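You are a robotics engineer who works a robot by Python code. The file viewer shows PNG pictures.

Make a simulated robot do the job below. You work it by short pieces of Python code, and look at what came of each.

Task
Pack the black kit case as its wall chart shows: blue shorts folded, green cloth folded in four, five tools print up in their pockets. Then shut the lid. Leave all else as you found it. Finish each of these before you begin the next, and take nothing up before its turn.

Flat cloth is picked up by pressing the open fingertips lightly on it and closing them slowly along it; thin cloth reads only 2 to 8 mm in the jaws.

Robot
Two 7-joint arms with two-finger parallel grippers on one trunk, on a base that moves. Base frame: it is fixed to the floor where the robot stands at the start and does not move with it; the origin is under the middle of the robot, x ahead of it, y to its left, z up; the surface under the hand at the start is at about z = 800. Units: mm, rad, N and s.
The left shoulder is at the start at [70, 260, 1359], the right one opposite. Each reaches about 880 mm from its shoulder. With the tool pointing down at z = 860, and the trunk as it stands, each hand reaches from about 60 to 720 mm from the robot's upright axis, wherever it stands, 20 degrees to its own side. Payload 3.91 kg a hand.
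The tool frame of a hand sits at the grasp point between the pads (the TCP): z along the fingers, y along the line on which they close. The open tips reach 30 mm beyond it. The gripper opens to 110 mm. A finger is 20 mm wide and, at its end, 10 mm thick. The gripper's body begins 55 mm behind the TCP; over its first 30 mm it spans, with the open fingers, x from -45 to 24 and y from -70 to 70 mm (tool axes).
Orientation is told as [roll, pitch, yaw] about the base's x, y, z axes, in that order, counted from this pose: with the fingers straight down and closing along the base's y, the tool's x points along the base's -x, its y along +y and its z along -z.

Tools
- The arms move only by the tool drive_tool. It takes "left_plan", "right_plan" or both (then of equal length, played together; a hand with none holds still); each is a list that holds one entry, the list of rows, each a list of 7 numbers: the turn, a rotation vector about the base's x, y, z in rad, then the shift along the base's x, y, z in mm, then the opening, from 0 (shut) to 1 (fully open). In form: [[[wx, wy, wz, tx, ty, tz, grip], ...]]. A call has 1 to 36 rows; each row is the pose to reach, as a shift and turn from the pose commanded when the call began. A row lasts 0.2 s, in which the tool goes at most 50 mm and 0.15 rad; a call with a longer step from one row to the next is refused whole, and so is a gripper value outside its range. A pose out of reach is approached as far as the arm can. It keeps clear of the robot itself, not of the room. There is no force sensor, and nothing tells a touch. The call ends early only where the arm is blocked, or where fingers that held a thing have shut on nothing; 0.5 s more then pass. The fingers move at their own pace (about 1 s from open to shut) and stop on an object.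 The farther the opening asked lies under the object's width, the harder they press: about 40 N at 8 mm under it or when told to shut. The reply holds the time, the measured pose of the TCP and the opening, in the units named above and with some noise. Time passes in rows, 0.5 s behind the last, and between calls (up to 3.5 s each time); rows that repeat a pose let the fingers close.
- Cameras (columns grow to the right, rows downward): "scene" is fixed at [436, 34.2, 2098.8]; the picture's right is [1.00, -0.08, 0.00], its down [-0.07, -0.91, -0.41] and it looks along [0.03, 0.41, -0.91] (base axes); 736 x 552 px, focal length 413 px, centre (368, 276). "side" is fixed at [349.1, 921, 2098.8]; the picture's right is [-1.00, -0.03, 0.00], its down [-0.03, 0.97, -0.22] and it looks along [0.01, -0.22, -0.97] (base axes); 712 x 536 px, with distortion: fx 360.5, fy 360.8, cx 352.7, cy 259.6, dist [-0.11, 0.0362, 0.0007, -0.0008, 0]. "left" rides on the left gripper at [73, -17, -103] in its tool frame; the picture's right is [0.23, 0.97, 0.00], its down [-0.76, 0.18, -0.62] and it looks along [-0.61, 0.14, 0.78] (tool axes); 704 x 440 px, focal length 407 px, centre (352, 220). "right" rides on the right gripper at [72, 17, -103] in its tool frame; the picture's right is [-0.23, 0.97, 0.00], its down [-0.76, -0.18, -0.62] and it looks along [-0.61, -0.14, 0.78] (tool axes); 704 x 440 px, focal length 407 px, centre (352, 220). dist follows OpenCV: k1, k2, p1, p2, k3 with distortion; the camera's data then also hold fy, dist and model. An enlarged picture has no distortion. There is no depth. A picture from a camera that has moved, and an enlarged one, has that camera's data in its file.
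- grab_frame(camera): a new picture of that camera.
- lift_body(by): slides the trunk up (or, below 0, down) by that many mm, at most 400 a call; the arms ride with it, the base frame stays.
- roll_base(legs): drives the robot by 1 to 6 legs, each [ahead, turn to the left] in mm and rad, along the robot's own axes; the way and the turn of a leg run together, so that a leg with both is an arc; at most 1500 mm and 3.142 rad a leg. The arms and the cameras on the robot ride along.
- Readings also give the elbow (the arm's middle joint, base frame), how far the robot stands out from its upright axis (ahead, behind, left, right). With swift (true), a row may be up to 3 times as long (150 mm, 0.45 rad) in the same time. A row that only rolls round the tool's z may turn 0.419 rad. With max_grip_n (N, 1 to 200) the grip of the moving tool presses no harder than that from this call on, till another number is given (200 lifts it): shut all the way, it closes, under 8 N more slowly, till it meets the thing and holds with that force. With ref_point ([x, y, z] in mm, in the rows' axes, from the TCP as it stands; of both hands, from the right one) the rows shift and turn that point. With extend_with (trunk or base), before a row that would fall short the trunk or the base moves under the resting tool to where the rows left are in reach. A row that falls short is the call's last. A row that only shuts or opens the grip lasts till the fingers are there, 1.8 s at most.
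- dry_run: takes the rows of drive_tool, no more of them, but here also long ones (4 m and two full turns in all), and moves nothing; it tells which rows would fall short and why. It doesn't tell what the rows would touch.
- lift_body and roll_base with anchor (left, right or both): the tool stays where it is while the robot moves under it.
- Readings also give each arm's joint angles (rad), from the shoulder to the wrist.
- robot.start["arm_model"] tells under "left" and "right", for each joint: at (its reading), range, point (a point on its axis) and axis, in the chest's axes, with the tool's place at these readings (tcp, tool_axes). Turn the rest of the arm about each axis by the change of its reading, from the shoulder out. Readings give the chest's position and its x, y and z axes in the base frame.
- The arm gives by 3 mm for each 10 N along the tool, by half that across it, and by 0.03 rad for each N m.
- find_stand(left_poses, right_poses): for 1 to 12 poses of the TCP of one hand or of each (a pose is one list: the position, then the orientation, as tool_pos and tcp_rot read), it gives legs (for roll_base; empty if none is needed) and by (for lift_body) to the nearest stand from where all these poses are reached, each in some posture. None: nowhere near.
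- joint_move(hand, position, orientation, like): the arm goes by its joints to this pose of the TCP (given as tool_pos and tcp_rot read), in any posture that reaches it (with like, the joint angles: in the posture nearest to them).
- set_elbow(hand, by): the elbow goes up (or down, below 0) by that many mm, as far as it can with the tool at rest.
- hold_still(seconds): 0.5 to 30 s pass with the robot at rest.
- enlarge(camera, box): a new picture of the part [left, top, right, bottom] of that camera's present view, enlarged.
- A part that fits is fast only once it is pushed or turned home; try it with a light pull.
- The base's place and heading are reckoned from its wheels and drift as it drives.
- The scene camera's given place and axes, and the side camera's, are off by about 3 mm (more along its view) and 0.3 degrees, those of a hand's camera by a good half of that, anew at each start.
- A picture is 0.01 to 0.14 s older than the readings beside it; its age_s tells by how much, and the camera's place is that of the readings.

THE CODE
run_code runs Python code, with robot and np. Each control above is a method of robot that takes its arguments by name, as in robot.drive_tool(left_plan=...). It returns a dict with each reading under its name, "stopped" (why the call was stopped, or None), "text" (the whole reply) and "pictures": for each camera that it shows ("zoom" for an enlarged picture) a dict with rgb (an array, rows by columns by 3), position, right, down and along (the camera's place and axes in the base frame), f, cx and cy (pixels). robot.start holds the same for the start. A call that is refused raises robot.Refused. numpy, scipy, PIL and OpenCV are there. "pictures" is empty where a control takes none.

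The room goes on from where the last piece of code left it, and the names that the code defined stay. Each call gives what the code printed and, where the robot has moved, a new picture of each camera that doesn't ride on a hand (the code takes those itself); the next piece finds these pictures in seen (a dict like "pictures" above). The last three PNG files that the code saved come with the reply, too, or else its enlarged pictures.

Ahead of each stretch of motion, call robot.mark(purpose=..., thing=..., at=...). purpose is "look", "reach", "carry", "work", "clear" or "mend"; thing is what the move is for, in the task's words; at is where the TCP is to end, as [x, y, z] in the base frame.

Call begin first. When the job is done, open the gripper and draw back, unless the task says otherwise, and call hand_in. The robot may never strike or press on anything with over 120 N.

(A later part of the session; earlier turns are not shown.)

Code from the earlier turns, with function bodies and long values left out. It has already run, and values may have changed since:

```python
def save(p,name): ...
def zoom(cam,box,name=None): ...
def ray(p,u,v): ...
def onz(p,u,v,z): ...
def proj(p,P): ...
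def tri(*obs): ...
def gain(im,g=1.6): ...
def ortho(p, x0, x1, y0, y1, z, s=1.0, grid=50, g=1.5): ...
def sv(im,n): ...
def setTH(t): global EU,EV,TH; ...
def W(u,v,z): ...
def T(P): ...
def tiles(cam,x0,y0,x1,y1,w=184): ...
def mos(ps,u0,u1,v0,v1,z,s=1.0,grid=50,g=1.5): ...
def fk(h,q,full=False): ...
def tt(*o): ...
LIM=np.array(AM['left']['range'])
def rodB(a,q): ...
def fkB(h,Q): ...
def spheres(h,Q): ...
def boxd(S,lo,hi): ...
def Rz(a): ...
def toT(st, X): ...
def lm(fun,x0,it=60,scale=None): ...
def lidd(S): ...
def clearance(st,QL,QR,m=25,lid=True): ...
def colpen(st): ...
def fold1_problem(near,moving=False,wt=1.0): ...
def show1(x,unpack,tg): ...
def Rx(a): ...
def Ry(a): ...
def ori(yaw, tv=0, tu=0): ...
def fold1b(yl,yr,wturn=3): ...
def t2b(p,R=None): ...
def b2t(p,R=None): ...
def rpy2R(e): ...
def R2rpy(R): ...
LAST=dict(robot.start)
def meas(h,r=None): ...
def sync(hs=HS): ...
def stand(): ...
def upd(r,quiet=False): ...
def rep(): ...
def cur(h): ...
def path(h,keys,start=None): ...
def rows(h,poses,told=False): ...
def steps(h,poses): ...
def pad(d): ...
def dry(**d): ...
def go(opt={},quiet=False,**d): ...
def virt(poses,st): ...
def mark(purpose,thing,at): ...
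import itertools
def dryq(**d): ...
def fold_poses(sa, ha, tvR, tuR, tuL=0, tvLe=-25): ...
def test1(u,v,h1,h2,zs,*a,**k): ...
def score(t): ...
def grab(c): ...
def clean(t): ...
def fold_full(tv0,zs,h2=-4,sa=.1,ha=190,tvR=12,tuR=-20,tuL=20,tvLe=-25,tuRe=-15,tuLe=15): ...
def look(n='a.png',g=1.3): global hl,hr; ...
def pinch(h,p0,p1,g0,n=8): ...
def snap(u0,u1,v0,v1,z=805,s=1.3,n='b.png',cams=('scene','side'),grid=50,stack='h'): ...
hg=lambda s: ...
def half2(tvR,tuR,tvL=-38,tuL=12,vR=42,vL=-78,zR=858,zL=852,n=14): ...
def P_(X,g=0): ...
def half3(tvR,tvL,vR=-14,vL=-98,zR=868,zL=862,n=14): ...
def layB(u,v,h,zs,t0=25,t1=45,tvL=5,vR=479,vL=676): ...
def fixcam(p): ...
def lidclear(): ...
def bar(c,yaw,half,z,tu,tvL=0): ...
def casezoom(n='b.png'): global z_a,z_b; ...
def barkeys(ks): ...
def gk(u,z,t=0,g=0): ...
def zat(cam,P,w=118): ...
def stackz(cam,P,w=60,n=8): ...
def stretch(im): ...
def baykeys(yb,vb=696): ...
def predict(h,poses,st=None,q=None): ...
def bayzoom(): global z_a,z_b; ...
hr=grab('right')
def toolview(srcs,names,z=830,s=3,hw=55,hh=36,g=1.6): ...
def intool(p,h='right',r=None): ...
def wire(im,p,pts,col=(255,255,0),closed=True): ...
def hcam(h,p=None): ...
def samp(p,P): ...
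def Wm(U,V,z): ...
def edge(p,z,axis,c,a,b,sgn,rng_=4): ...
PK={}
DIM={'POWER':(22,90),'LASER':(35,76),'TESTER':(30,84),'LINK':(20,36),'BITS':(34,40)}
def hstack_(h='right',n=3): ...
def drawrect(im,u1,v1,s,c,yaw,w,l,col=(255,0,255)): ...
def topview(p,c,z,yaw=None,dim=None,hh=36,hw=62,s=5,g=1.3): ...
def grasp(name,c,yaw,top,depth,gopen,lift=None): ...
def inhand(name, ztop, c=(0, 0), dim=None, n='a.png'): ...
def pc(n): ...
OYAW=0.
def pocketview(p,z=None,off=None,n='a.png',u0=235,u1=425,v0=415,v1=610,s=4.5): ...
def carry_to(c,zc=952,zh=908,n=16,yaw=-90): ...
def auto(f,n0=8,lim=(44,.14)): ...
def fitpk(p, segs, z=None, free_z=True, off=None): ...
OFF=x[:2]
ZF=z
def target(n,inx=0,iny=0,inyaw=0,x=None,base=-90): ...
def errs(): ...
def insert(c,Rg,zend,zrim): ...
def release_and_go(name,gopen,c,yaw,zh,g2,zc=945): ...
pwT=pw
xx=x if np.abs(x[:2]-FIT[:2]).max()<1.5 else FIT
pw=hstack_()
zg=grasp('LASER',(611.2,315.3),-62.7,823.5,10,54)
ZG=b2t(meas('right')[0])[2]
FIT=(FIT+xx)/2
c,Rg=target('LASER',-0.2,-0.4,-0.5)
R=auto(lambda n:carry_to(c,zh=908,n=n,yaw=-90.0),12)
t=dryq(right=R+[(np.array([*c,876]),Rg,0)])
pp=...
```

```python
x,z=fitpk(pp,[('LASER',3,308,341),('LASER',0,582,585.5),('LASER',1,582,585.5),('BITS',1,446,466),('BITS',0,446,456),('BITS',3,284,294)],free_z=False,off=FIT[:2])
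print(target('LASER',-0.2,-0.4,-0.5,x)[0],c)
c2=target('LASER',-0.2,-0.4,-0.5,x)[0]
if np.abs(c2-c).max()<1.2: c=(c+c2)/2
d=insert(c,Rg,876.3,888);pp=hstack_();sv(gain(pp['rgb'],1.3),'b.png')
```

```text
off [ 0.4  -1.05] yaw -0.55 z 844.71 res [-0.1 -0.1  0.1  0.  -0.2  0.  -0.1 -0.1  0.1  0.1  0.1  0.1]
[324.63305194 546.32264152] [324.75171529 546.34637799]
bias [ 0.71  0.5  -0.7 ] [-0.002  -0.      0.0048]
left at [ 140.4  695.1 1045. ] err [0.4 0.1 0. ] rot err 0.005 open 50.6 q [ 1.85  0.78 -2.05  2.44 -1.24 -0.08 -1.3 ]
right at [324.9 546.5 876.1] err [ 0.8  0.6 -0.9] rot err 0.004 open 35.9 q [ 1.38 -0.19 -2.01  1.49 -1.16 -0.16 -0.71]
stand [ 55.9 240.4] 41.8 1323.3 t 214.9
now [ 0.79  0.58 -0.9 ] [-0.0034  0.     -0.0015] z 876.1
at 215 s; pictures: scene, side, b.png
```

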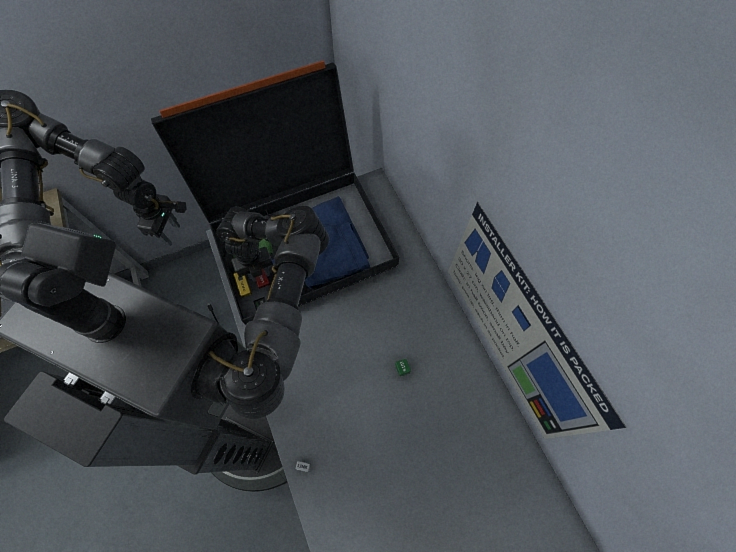

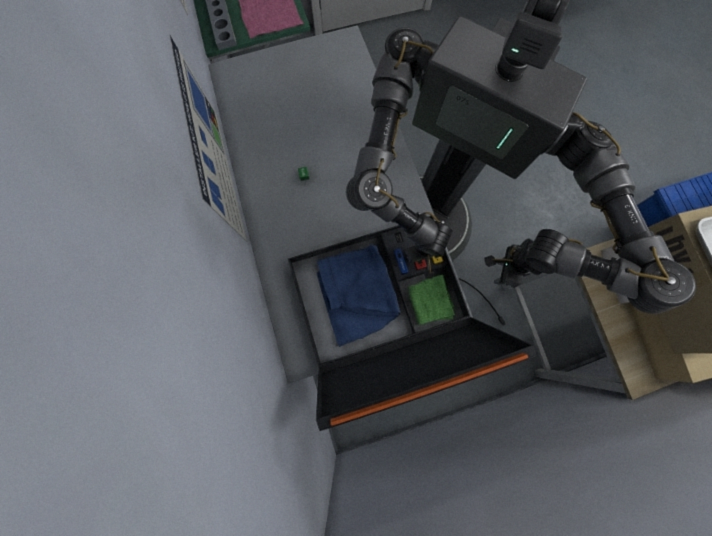

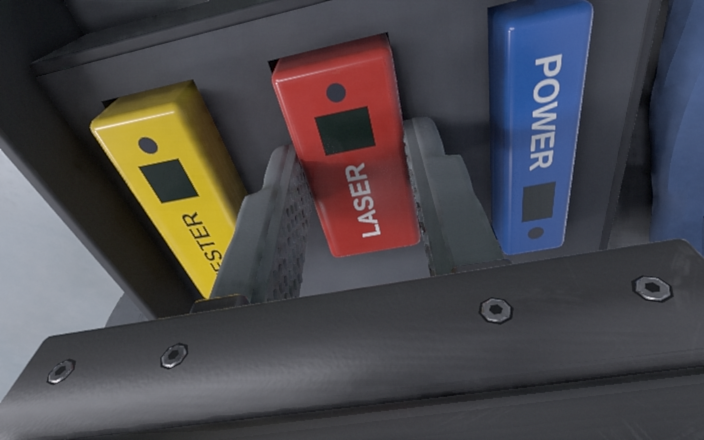

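```python
R=release_and_go('LASER',46,(628,89),-94.5,892,56)
mark('reach','BITS tool',(628,88,846));go(right=R);pw=hstack_()
sv(np.vstack([np.hstack([topview(p,(629,88),z,-4.5,(35,40.5),hh=30,hw=36,s=6) for z in (828,831)]) for p in (pw,fixcam(hcam('right',hr)))]),'a.png');sv(gain(pw['rgb'],1.2),'b.png')
```

```text
every row is in reach 23
left at [ 140.5  694.8 1045.2] err [ 0.5 -0.2  0.2] rot err 0.005 open 50.6 q [ 1.85  0.78 -2.05  2.44 -1.24 -0.08 -1.3 ]
right at [629.2  89.1 890.9] err [ 1.2  0.1 -1.1] rot err 0.005 open 56.1 q [ 1.45  1.32 -2.13  1.99 -0.95 -0.29 -1.75]
stand [ 55.9 240.4] 41.8 1324.8 t 220.6
at 221 s; pictures: scene, side, a.png, b.png
```

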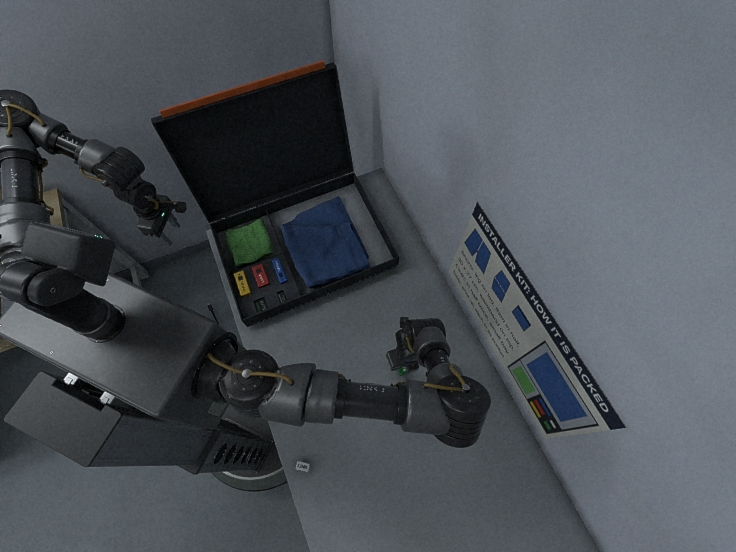

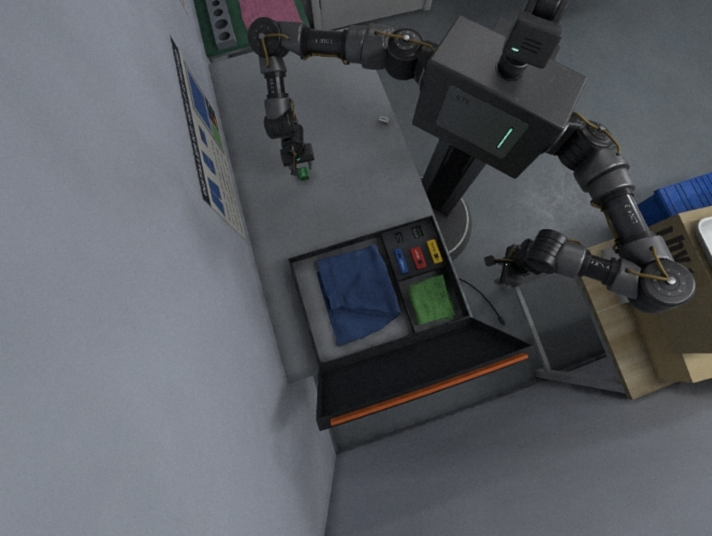

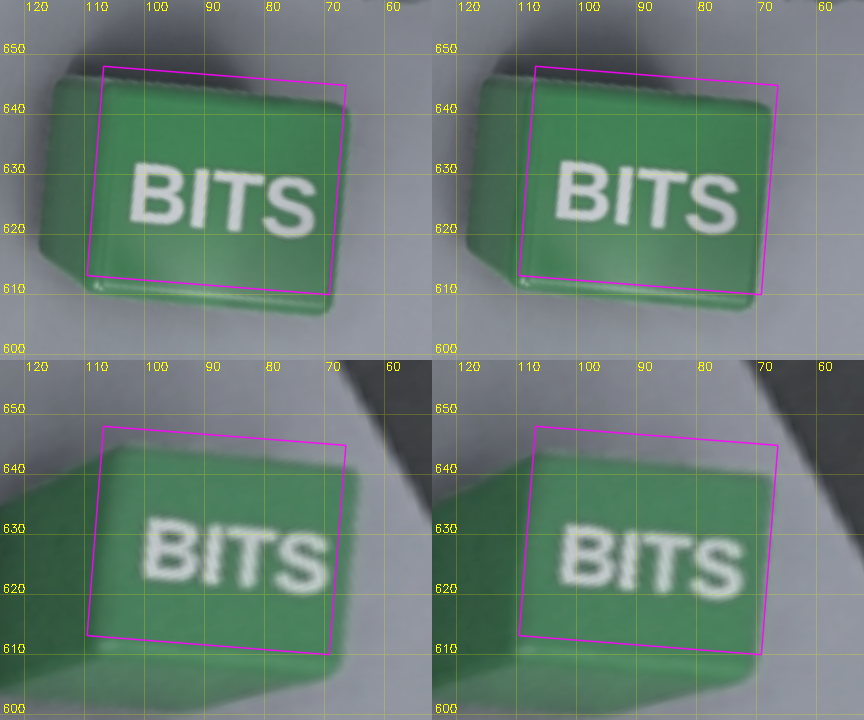

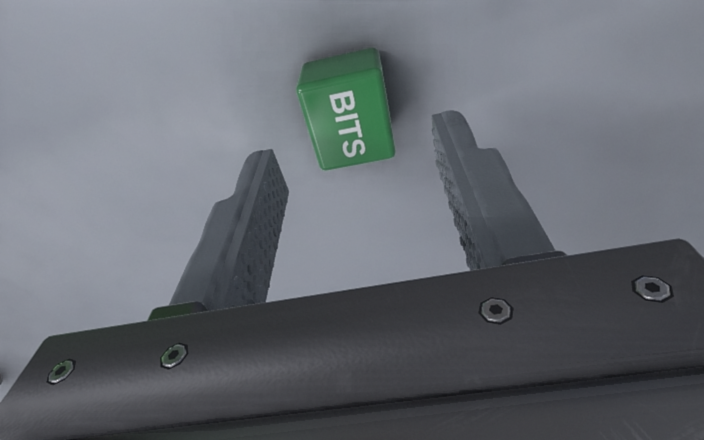

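```python
zg=grasp('BITS',(625.2,88),-96.5,830,14,54);ZG=b2t(meas('right')[0])[2]
R=path('right',[(4,(620,93,zg+58))]);mark('carry','BITS tool',(293,452,878));go(right=R);print(ZG);inhand('BITS',ZG-830,dim=(35,40.5))
```

```text
left at [ 140.4  694.7 1045.1] err [ 0.4 -0.3  0.1] rot err 0.005 open 50.6 q [ 1.85  0.78 -2.05  2.44 -1.24 -0.08 -1.3 ]
right at [626.2  87.8 845.5] err [ 1.  -0.2 -0.5] rot err 0.003 open 34.9 q [ 1.32  1.26 -2.14  1.89 -0.8  -0.31 -1.77]
stand [ 55.9 240.4] 41.8 1324.8 t 223.0
left at [ 140.6  694.9 1045.1] err [ 0.6 -0.1  0.1] rot err 0.005 open 50.6 q [ 1.85  0.78 -2.05  2.44 -1.24 -0.08 -1.3 ]
right at [621.1  93.1 903.8] err [ 1.1  0.1 -0.2] rot err 0.004 open 34.9 q [ 1.45  1.34 -2.08  2.04 -1.01 -0.3  -1.68]
stand [ 55.9 240.4] 41.8 1324.8 t 224.4
845.5
at 224 s; pictures: scene, side, a.png
```

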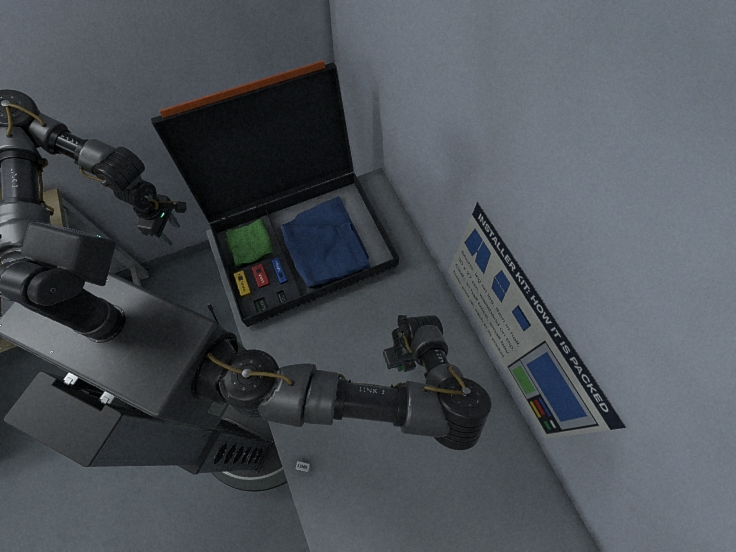

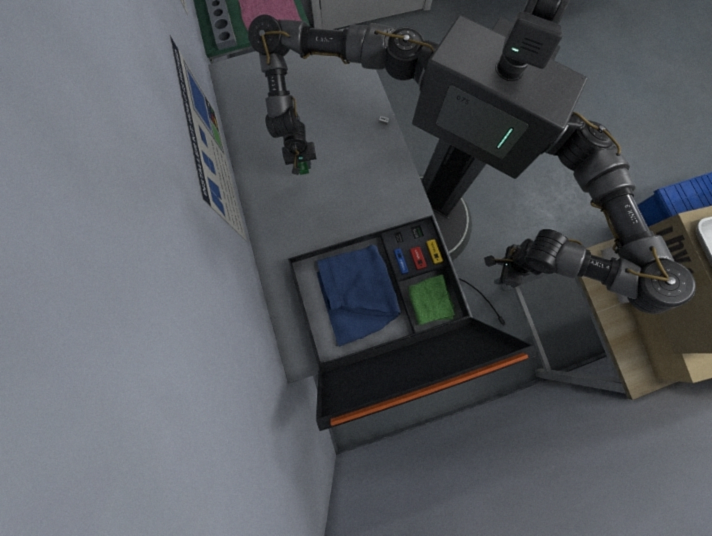

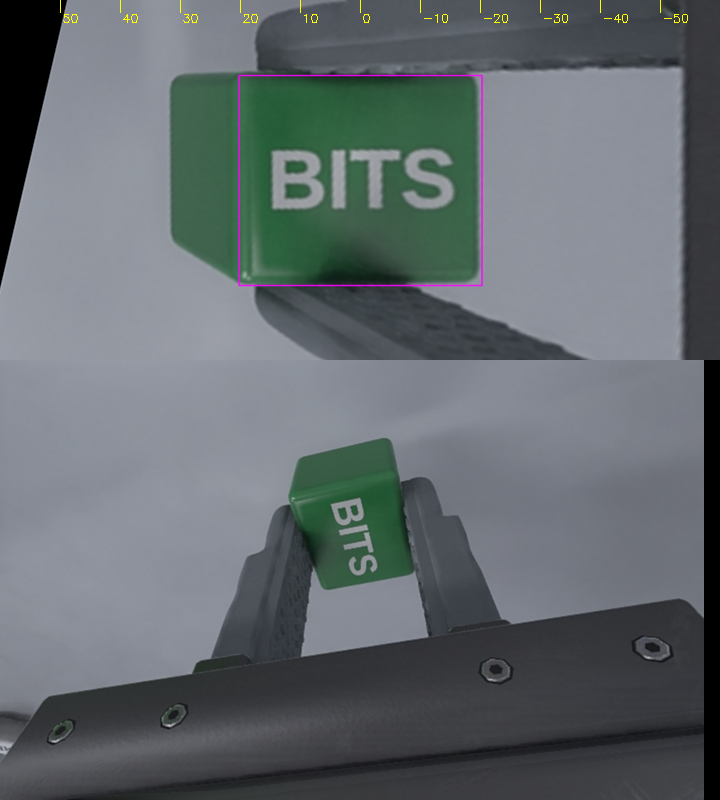

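```python
c,Rg=target('BITS',1.1,0.1,0)
R=auto(lambda n:carry_to(c,zh=908,n=n,yaw=-90.5),12);t=dryq(right=R+[(np.array([*c,876]),Rg,0)]);print(clean(t),len(R),np.array([p for p,_,_ in R]).round()[-7:])
if 'every row' in t:
    go(right=R);pp=hstack_();pocketview(pp,u0=215,v0=385,v1=540);sv(gain(pp['rgb'],1.3),'b.png')
```

```text
every row is in reach 22 [[309. 433. 952.]
 [305. 438. 950.]
 [301. 442. 945.]
 [297. 446. 938.]
 [295. 449. 928.]
 [293. 450. 918.]
 [293. 451. 908.]]
left at [ 140.3  695.1 1045. ] err [0.3 0.1 0. ] rot err 0.005 open 50.6 q [ 1.86  0.77 -2.06  2.44 -1.23 -0.08 -1.3 ]
right at [292.9 450.9 907.5] err [ 0.2 -0.1 -0.5] rot err 0.006 open 34.9 q [ 1.44 -0.15 -2.05  1.97 -1.19 -0.3  -0.32]
stand [ 55.9 240.4] 41.8 1324.1 t 229.1
at 229 s; pictures: scene, side, a.png, b.png
```

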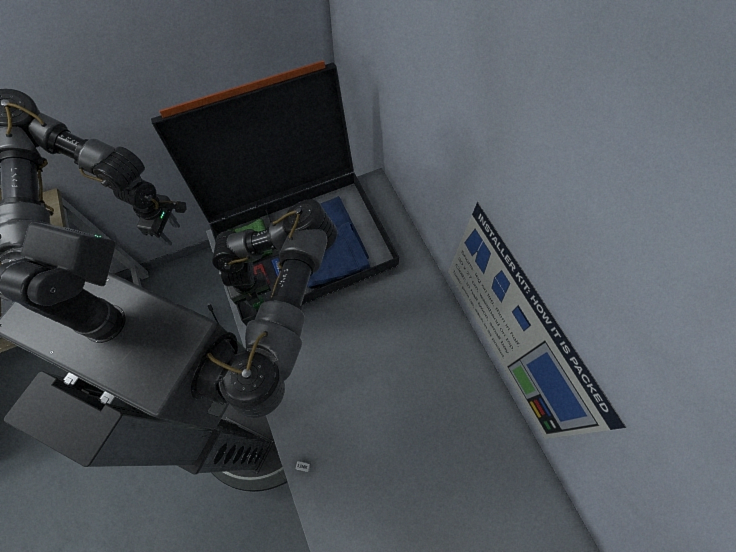

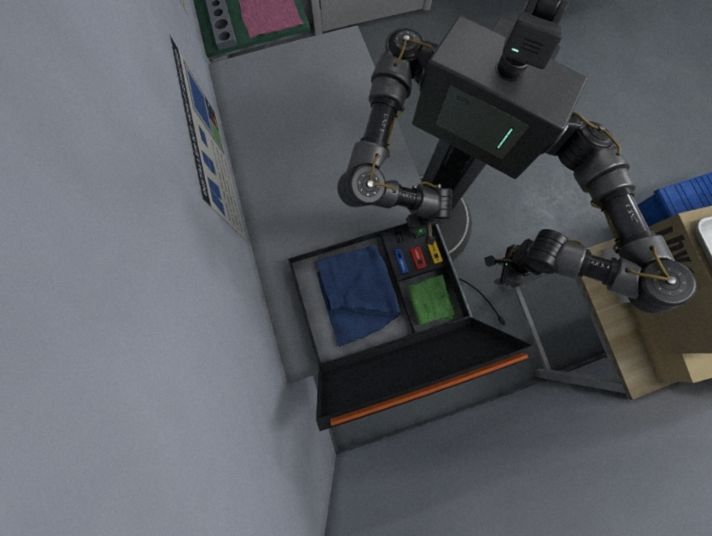

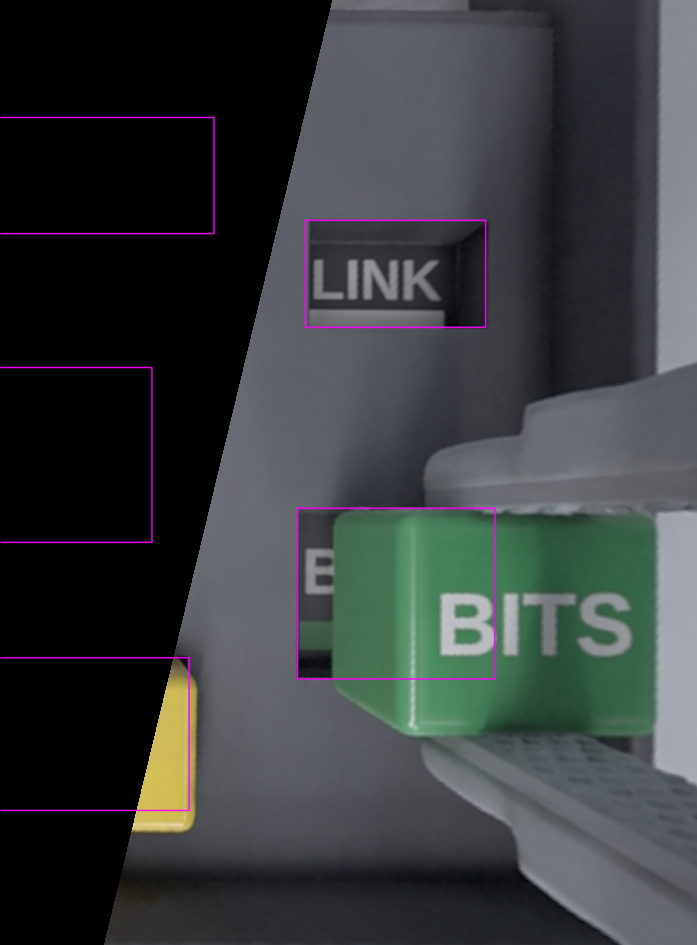

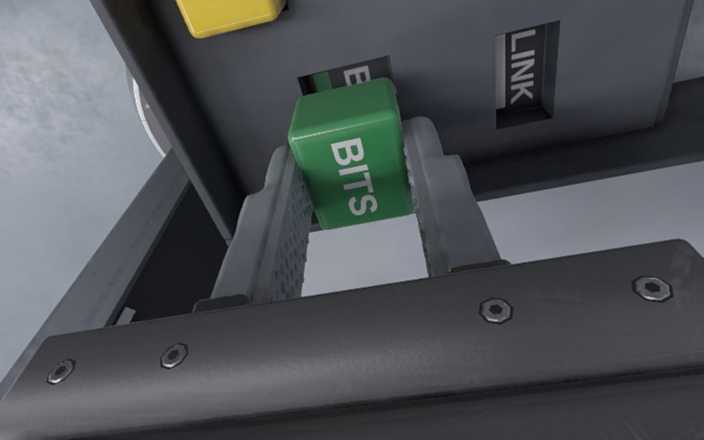

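```python
x,z=fitpk(pp,[('BITS',3,275.5,281),('BITS',3,303,311),('BITS',0,467.5,473),('LINK',2,356,374),('LINK',1,437,470),('LINK',0,435,441)],free_z=False,off=FIT[:2])
c2=target('BITS',1.1,0.1,0,x)[0];print(c,c2);FIT2=x
if np.abs(c2-c).max()<1.2: c=(c+c2)/2
d=insert(c,Rg,878.6,890.5);pp=hstack_();sv(gain(pp['rgb'],1.3),'b.png')
for yaw in (-36,-216):
    print(yaw,clean(dryq(right=P_([((293,451,945),ori(-90)),((330,200,950),ori(-90+(yaw+90)*.5)),((252,-42,890),ori(yaw)),((252,-42,840),ori(yaw))],50))))
```

```text
off [ 0.93 -1.04] yaw -0.44 z 844.71 res [-0.1  0.   0.   0.  -0.  -0.  -0.  -0.   0.1 -0.  -0.  -0. ]
[292.66426977 451.03490227] [293.04922951 451.01002489]
bias [ 0.25 -0.12 -0.5 ] [ 0.005  -0.004   0.0005]
left at [ 140.3  695.  1045.1] err [ 0.3 -0.   0.1] rot err 0.005 open 50.6 q [ 1.86  0.77 -2.06  2.44 -1.23 -0.08 -1.3 ]
right at [293.6 451.5 878.7] err [ 0.9  0.4 -0.4] rot err 0.003 open 34.9 q [ 1.39 -0.14 -2.09  1.89 -1.16 -0.32 -0.39]
stand [ 55.9 240.4] 41.8 1324.1 t 230.9
now [ 0.9   0.42 -0.4 ] [-0.0005 -0.0028  0.0003] z 878.7
-36 right hand would fall short: row 2, 3, 4 (row 2: joint 3, 4 at its end (1 is at the shoulder); short by 103.0 mm and 0.192 rad; another posture of the arm reaches the last pose)
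-216 right hand would fall short: row 2, 3, 4 (row 2: joint 3, 4 at its end (1 is at the shoulder); short by 103.0 mm and 0.454 rad; another posture of the arm reaches the last pose)
at 231 s; pictures: scene, side, b.png
```

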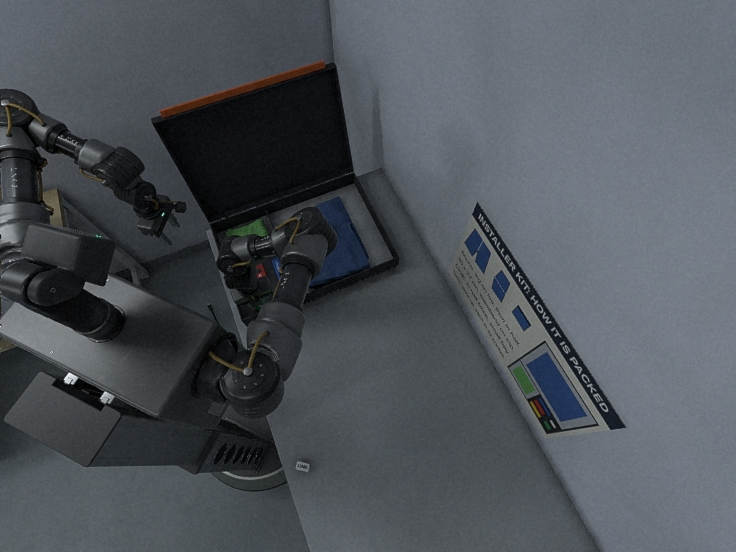

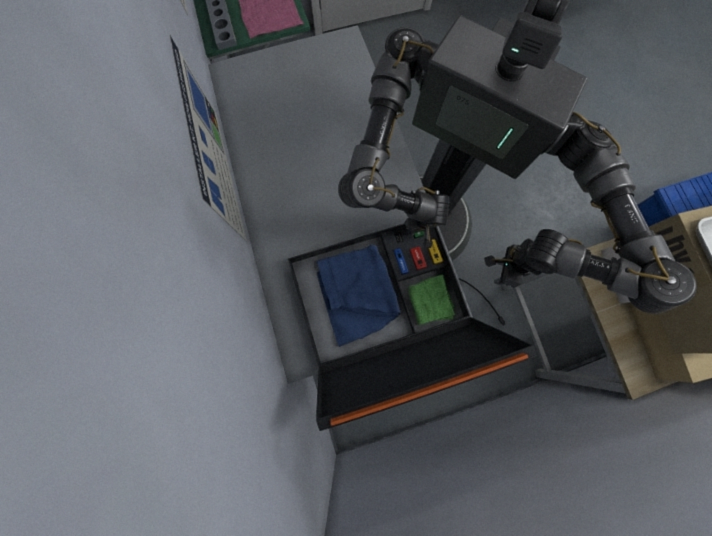

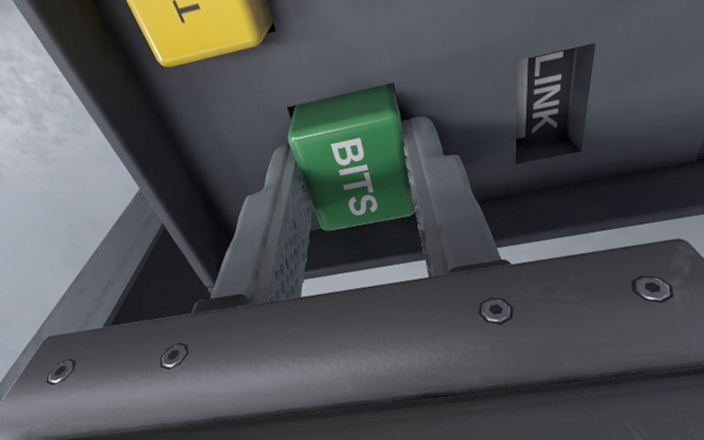

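```python
s=stand()
for zs,h in ((1415,41.8),(1415,25),(1324,25)):
    B=np.array([s[0],s[1],np.radians(h),zs])
    for via in ((400,200),(480,200)):
        X=P_([((293,451,975),ori(-90)),((*via,930),ori(-75)),((400,0,910),ori(-55)),((252,-42,885),ori(-36)),((252,-42,840),ori(-36)),((400,0,910),ori(-55)),((*via,930),ori(-75)),((364,440,945),ori(-90)),((364,452,875),ori(-90))],50)
        print(zs,h,via,clean(dryq(right=virt(X,B))))
```

```text
1415 41.8 (400, 200) right hand would fall short: row 4, 5, 6 (row 4: joint 3, 7 at its end (1 is at the shoulder); short by 128.0 mm and 0.279 rad; another posture of the arm reaches the last pose)
1415 41.8 (480, 200) right hand would fall short: row 4, 5, 6 (row 4: joint 3, 7 at its end (1 is at the shoulder); short by 128.0 mm and 0.279 rad; another posture of the arm reaches the last pose)
1415 25 (400, 200) right hand would fall short: row 4, 5, 6 (row 4: joint 3, 7 at its end (1 is at the shoulder); short by 59.0 mm and 0.122 rad; another posture of the arm reaches the last pose)
1415 25 (480, 200) right hand would fall short: row 4, 5, 6 (row 4: joint 3, 7 at its end (1 is at the shoulder); short by 59.0 mm and 0.122 rad; another posture of the arm reaches the last pose)
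1324 25 (400, 200) right hand would fall short: row 3, 4, 5, 6, 7 (row 3: joint 3, 4 at its end (1 is at the shoulder); short by 110.0 mm and 0.192 rad; another posture of the arm reaches the last pose)
1324 25 (480, 200) right hand would fall short: row 4, 5, 6 (row 4: joint 3, 4 at its end (1 is at the shoulder); short by 155.0 mm and 0.332 rad; another posture of the arm reaches the last pose)
at 231 s; pictures: scene, side
```

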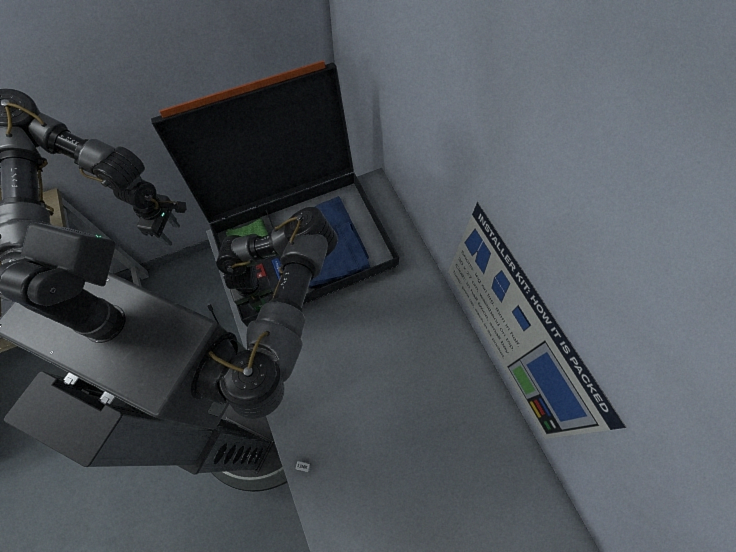

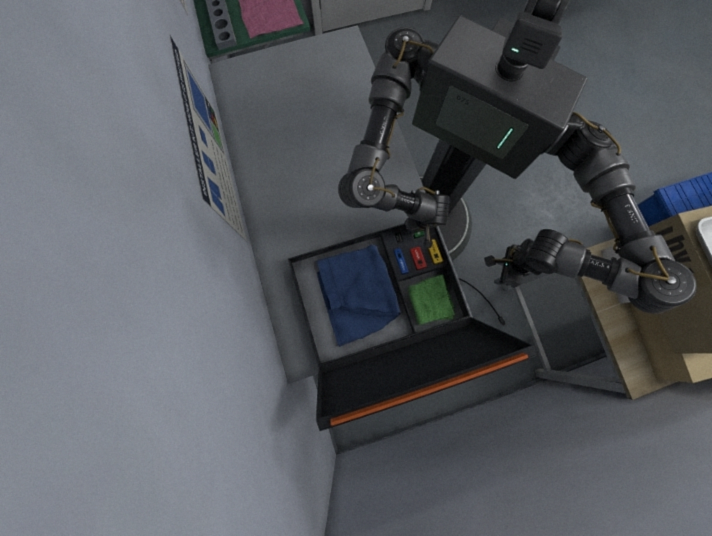

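```python
for (zs,h),(y0,y1) in itertools.product(((1415,41.8),(1415,28),(1415,18)),((-216,-270),(-126,-180),(-36,-90))):
    B=np.array([s[0],s[1],np.radians(h),zs])
    X=P_([((293,451,975),ori(-90)),((420,200,930),ori(-90+(y0+90)*.5)),((380,0,910),ori(-90+(y0+90)*.8)),((252,-42,885),ori(y0)),((252,-42,840),ori(y0)),((380,0,910),ori(y0+(y1-y0)*.2)),((420,200,930),ori((y0+y1)/2)),((364,440,945),ori(y1)),((364,452,875),ori(y1))],50)
    print(zs,h,y0,clean(dryq(right=virt(X[1:],B))))
```

```text
1415 41.8 -216 every row is in reach
1415 41.8 -126 every row is in reach
1415 41.8 -36 right hand would fall short: row 3, 4, 5 (row 3: joint 7 at its end (1 is at the shoulder); short by 139.0 mm and 0.192 rad; another posture of the arm reaches the last pose)
1415 28 -216 every row is in reach
1415 28 -126 every row is in reach
1415 28 -36 right hand would fall short: row 3, 4, 5 (row 3: joint 7 at its end (1 is at the shoulder); short by 79.0 mm and 0.122 rad; another posture of the arm reaches the last pose)
1415 18 -216 every row is in reach
1415 18 -126 every row is in reach
1415 18 -36 right hand would fall short: row 3, 4 (row 3: joint 3, 7 at its end (1 is at the shoulder); short by 24.0 mm and 0.035 rad; another posture of the arm reaches the last pose)
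at 231 s; pictures: scene, side
```

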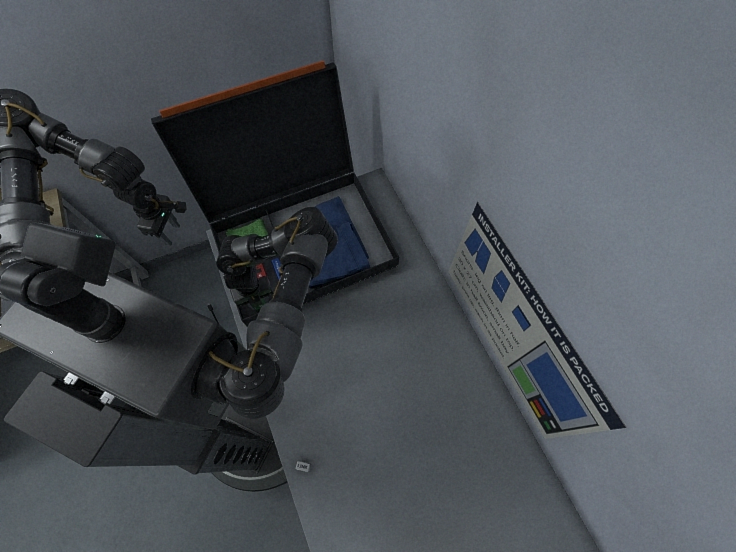

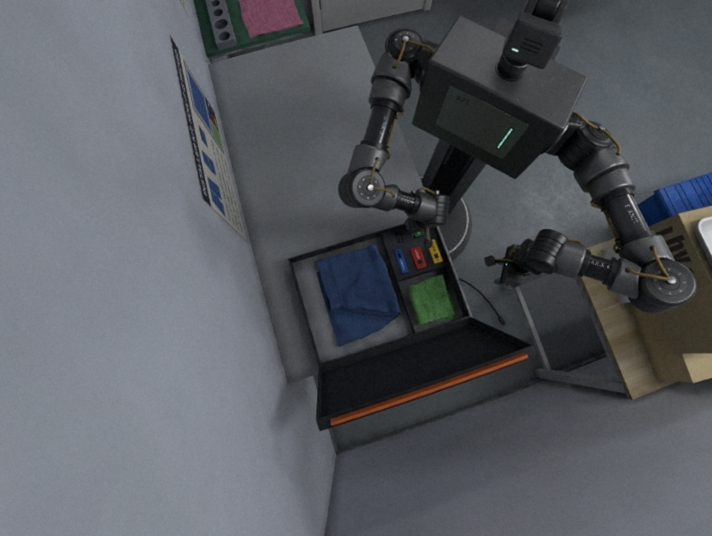

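```python
import inspect
print(cur('right'),cur('left'),stand())
```

```text
(array([292.65751664, 451.11620693, 879.1       ]), array([[ 0.00844159,  0.99996036, -0.00283012],
       [ 0.99995825, -0.00845141, -0.00347566],
       [-0.00349944, -0.00280067, -0.99998996]])) (array([ 140.,  695., 1045.]), array([[ 0.81915204, -0.57357644, -0.        ],
       [-0.57357644, -0.81915204,  0.        ],
       [-0.        ,  0.        , -1.        ]])) [  55.94903549  240.3707399     0.73002412 1324.1       ]
at 231 s; pictures: none, as the robot has not moved
```

```python
print(FIT, FIT2, OFF, OYAW, ZF, PK, DIM)
a=robot.grab_frame(camera='scene')['pictures']['scene']['rgb'];b=robot.grab_frame(camera='side')['pictures']['side']['rgb']
from PIL import Image
Image.fromarray(a.astype(np.uint8)).resize((1472,1104),Image.LANCZOS).save('s1.png');Image.fromarray(b.astype(np.uint8)).resize((1424,1072),Image.LANCZOS).save('s2.png')
look()
```

```text
[ 0.56549103 -1.02931658 -0.00807068] [ 0.92582631 -1.04250949 -0.00770959] [ 0.45327338 -0.8132019 ] 0.0 844.7057257705607 {'POWER': array([372.75539015, 398.55413344, 493.35792862, 587.36774612]), 'LASER': array([304.14277909, 342.99147035, 507.16075821, 587.16697769]), 'TESTER': array([244.56474739, 278.49461211, 498.92925257, 586.96620926]), 'LINK': array([351.9256655 , 375.7167245 , 433.02701531, 473.03012505]), 'BITS': array([273.776554  , 311.72178733, 430.9691389 , 474.83704093])} {'POWER': (22, 90), 'LASER': (35, 76), 'TESTER': (30, 84), 'LINK': (20, 36), 'BITS': (34, 40)}
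at 231 s; pictures: s1.png, s2.png, a.png
```

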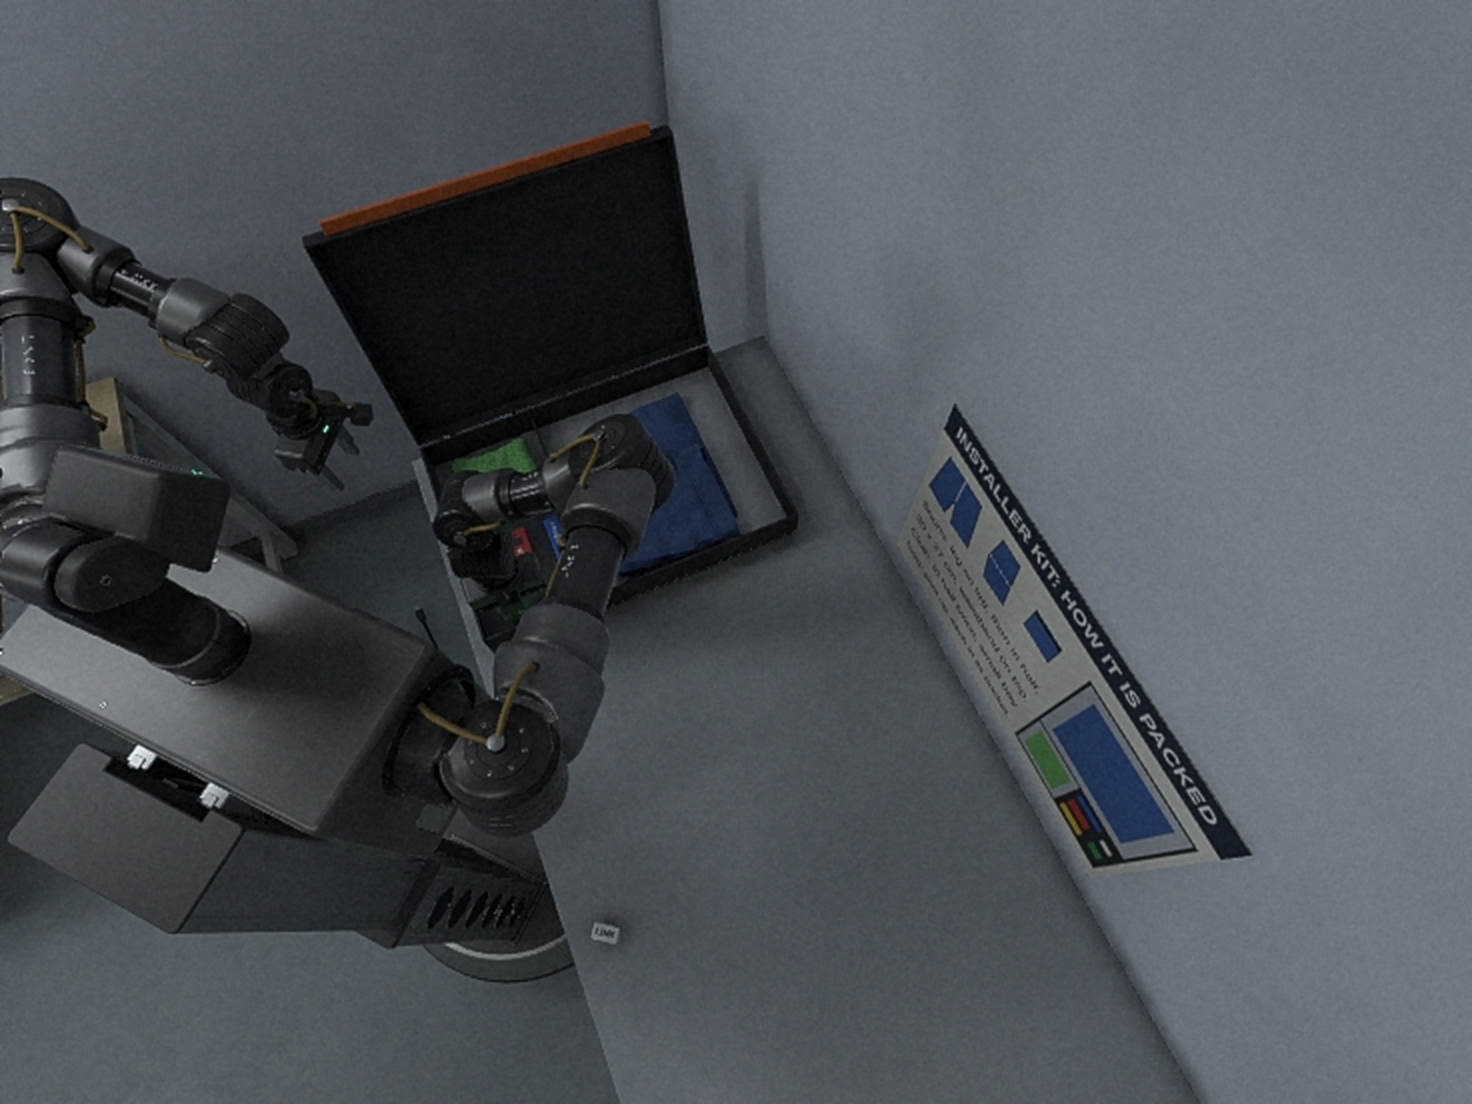

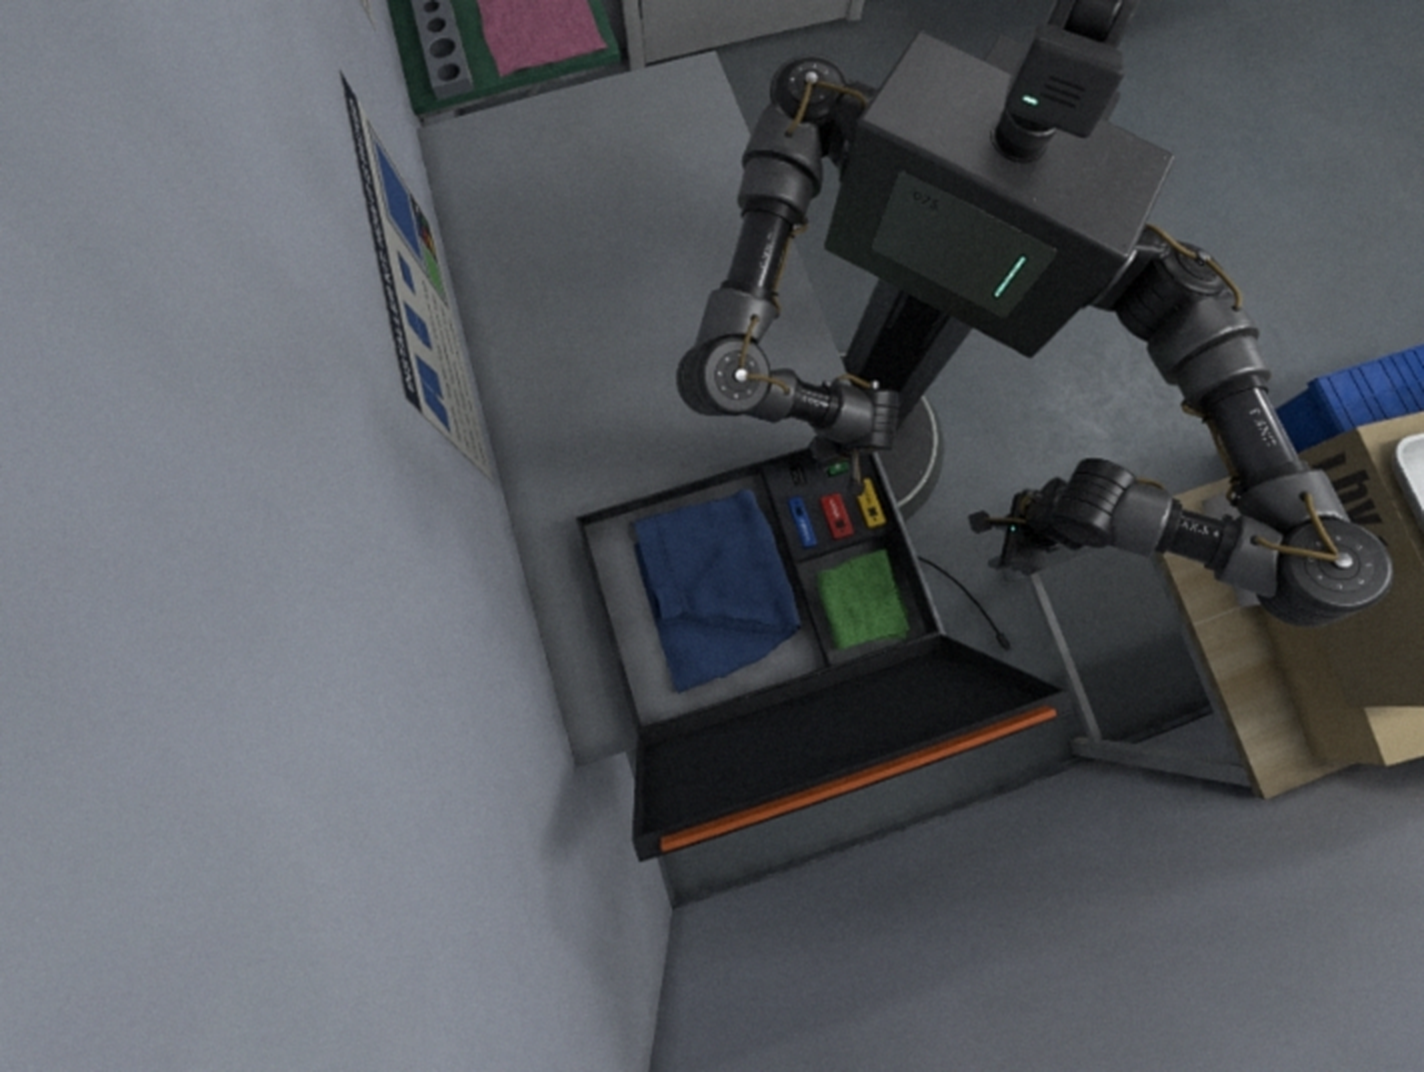

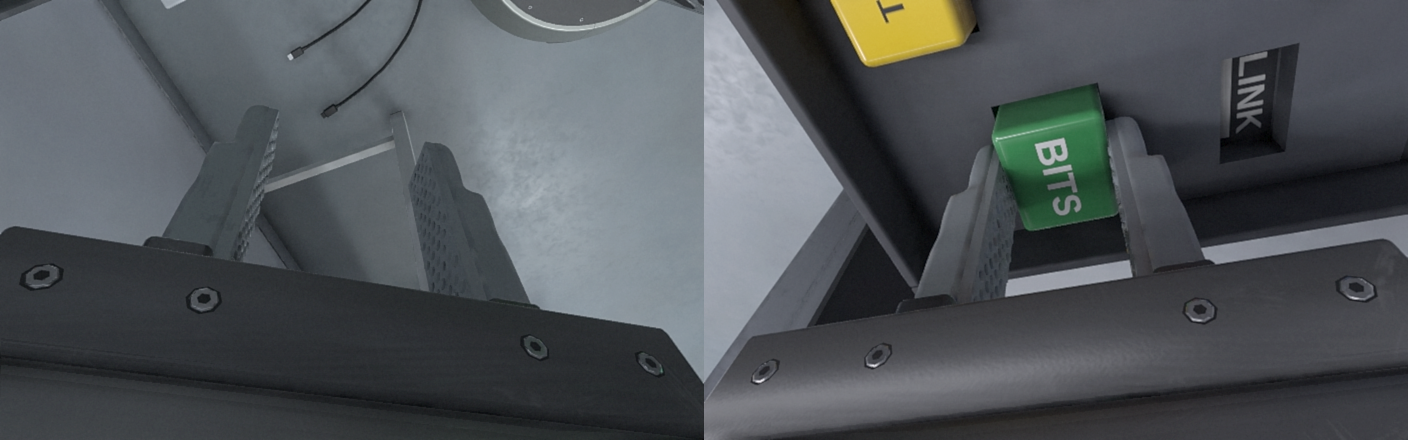

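```python
p0,R0=cur('right')
mark('clear','BITS tool',p0+[0,0,91])
go(right=[(p0,R0,45)],quiet=True)
print(LAST['right_opening'])
r=robot.lift_body(by=91);upd(r,True);sync();rep()
look()
```

```text
44.9
left at [ 140.5  695.7 1135.3] err [0. 0. 0.] rot err 0.000 open 50.6 q [ 1.85  0.77 -2.06  2.44 -1.23 -0.09 -1.31]
right at [293.5 452.2 968.8] err [0. 0. 0.] rot err 0.000 open 44.9 q [ 1.38 -0.14 -2.09  1.89 -1.16 -0.33 -0.39]
stand [ 55.9 240.4] 41.8 1416.5 t 233.2
at 233 s; pictures: scene, side, a.png
```

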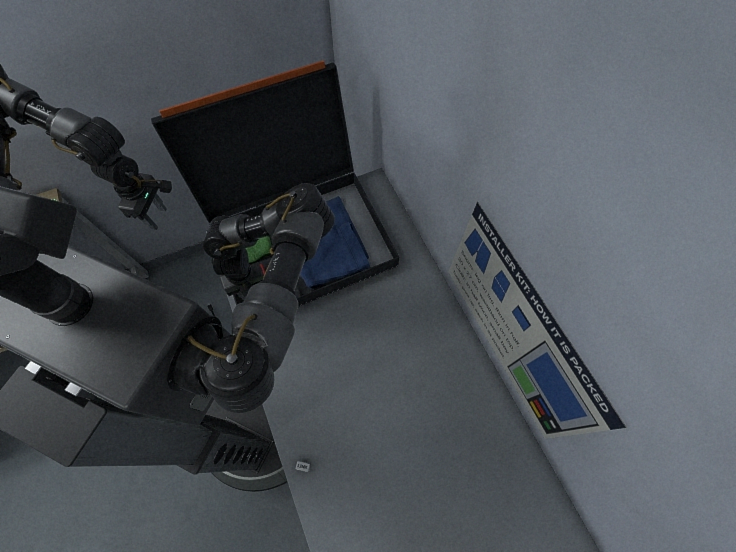

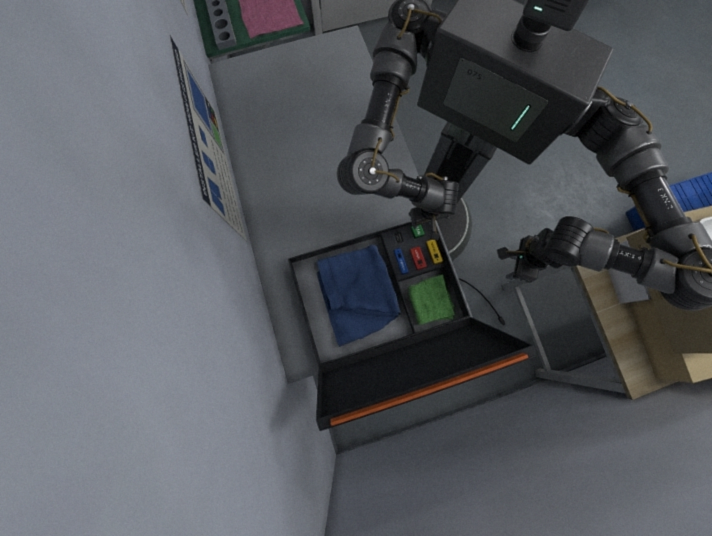

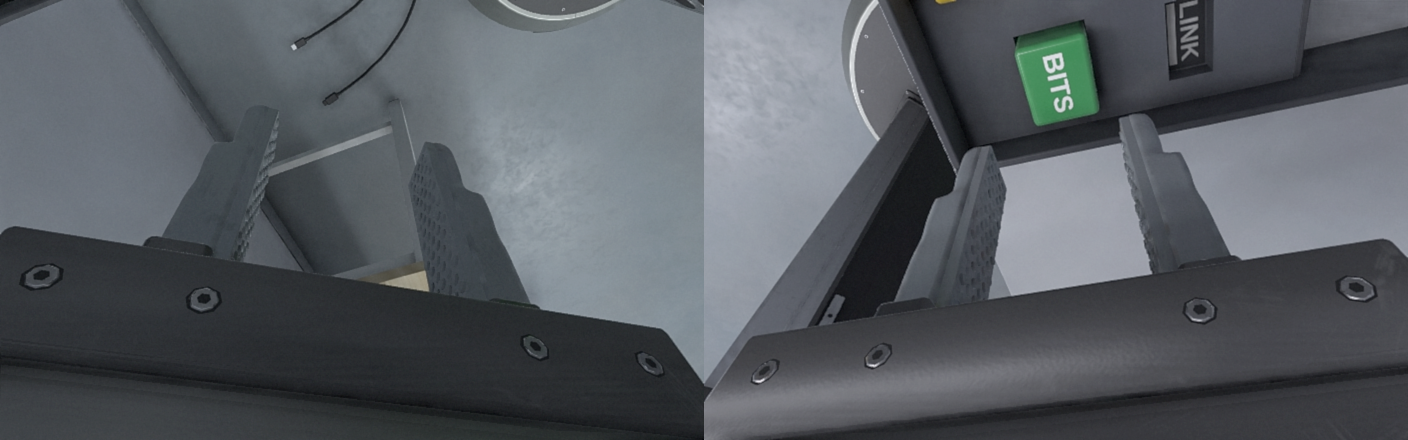

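```python
q=stackz('scene',(252,-42,820),w=50,n=8)
im=topview(q,(252,-42),820,54,(20.7,37),s=6)
q2=stackz('side',(252,-42,820),w=50,n=4)
sv(np.hstack([im,topview(q2,(252,-42),820,54,(20.7,37),s=6)]),'a.png')
def toLink(n,c=(252,-42),zh=885,yaw=-216):
    p0,R0=cur('right')
    K=[(int(n*.18),(380,350,955),ori(-113),45),(int(n*.42),(420,200,930),ori(-145),42),(int(n*.72),(375,10,908),ori(-190),40),(n,(*c,zh),ori(yaw),40)]
    return path('right',K)
R=auto(toLink,14);print(len(R),steps('right',R),clean(dryq(right=R)))
o,qq=predict('right',R);print(o,qq.round(2));print(LIM)
```

```text
23 (np.float64(36.2), np.float64(0.112)) every row is in reach
[(299, 11, (np.float64(525.0), np.float64(371.0), np.float64(1331.0))), (325, 11, (np.float64(550.0), np.float64(346.0), np.float64(1328.0))), (352, 11, (np.float64(571.0), np.float64(320.0), np.float64(1325.0))), (381, 11, (np.float64(588.0), np.float64(295.0), np.float64(1320.0))), (413, 11, (np.float64(603.0), np.float64(267.0), np.float64(1314.0))), (447, 11, (np.float64(616.0), np.float64(235.0), np.float64(1307.0))), (481, 11, (np.float64(627.0), np.float64(200.0), np.float64(1300.0))), (515, 10, (np.float64(634.0), np.float64(162.0), np.float64(1294.0))), (538, 10, (np.float64(637.0), np.float64(124.0), np.float64(1288.0))), (563, 10, (np.float64(637.0), np.float64(84.0), np.float64(1283.0))), (590, 10, (np.float64(632.0), np.float64(38.0), np.float64(1281.0))), (618, 10, (np.float64(621.0), np.float64(-13.0), np.float64(1283.0))), (644, 10, (np.float64(604.0), np.float64(-61.0), np.float64(1288.0))), (668, 10, (np.float64(586.0), np.float64(-98.0), np.float64(1296.0))), (688, 10, (np.float64(572.0), np.float64(-122.0), np.float64(1300.0))), (702, 10, (np.float64(563.0), np.float64(-134.0), np.float64(1300.0))), (712, 10,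 (np.float64(556.0), np.float64(-140.0), np.float64(1295.0))), (722, 10, (np.float64(547.0), np.float64(-145.0), np.float64(1286.0))), (731, 10, (np.float64(538.0), np.float64(-148.0), np.float64(1274.0))), (739, 10, (np.float64(525.0), np.float64(-151.0), np.float64(1257.0))), (745, 10, (np.float64(510.0), np.float64(-153.0), np.float64(1239.0))), (749, 10, (np.float64(491.0), np.float64(-154.0), np.float64(1219.0))), (751, 10, (np.float64(468.0), np.float64(-156.0), np.float64(1199.0)))] [-0.04  1.02 -2.21  2.2   1.17 -0.94 -0.92]
[[-1.15192  2.96706]
 [-0.40143  2.56563]
 [-2.56563  2.56563]
 [ 0.03491  2.51327]
 [-1.46608  1.46608]
 [-2.00713  2.00713]
 [-3.00197  3.00197]]
at 233 s; pictures: scene, side, a.png
```

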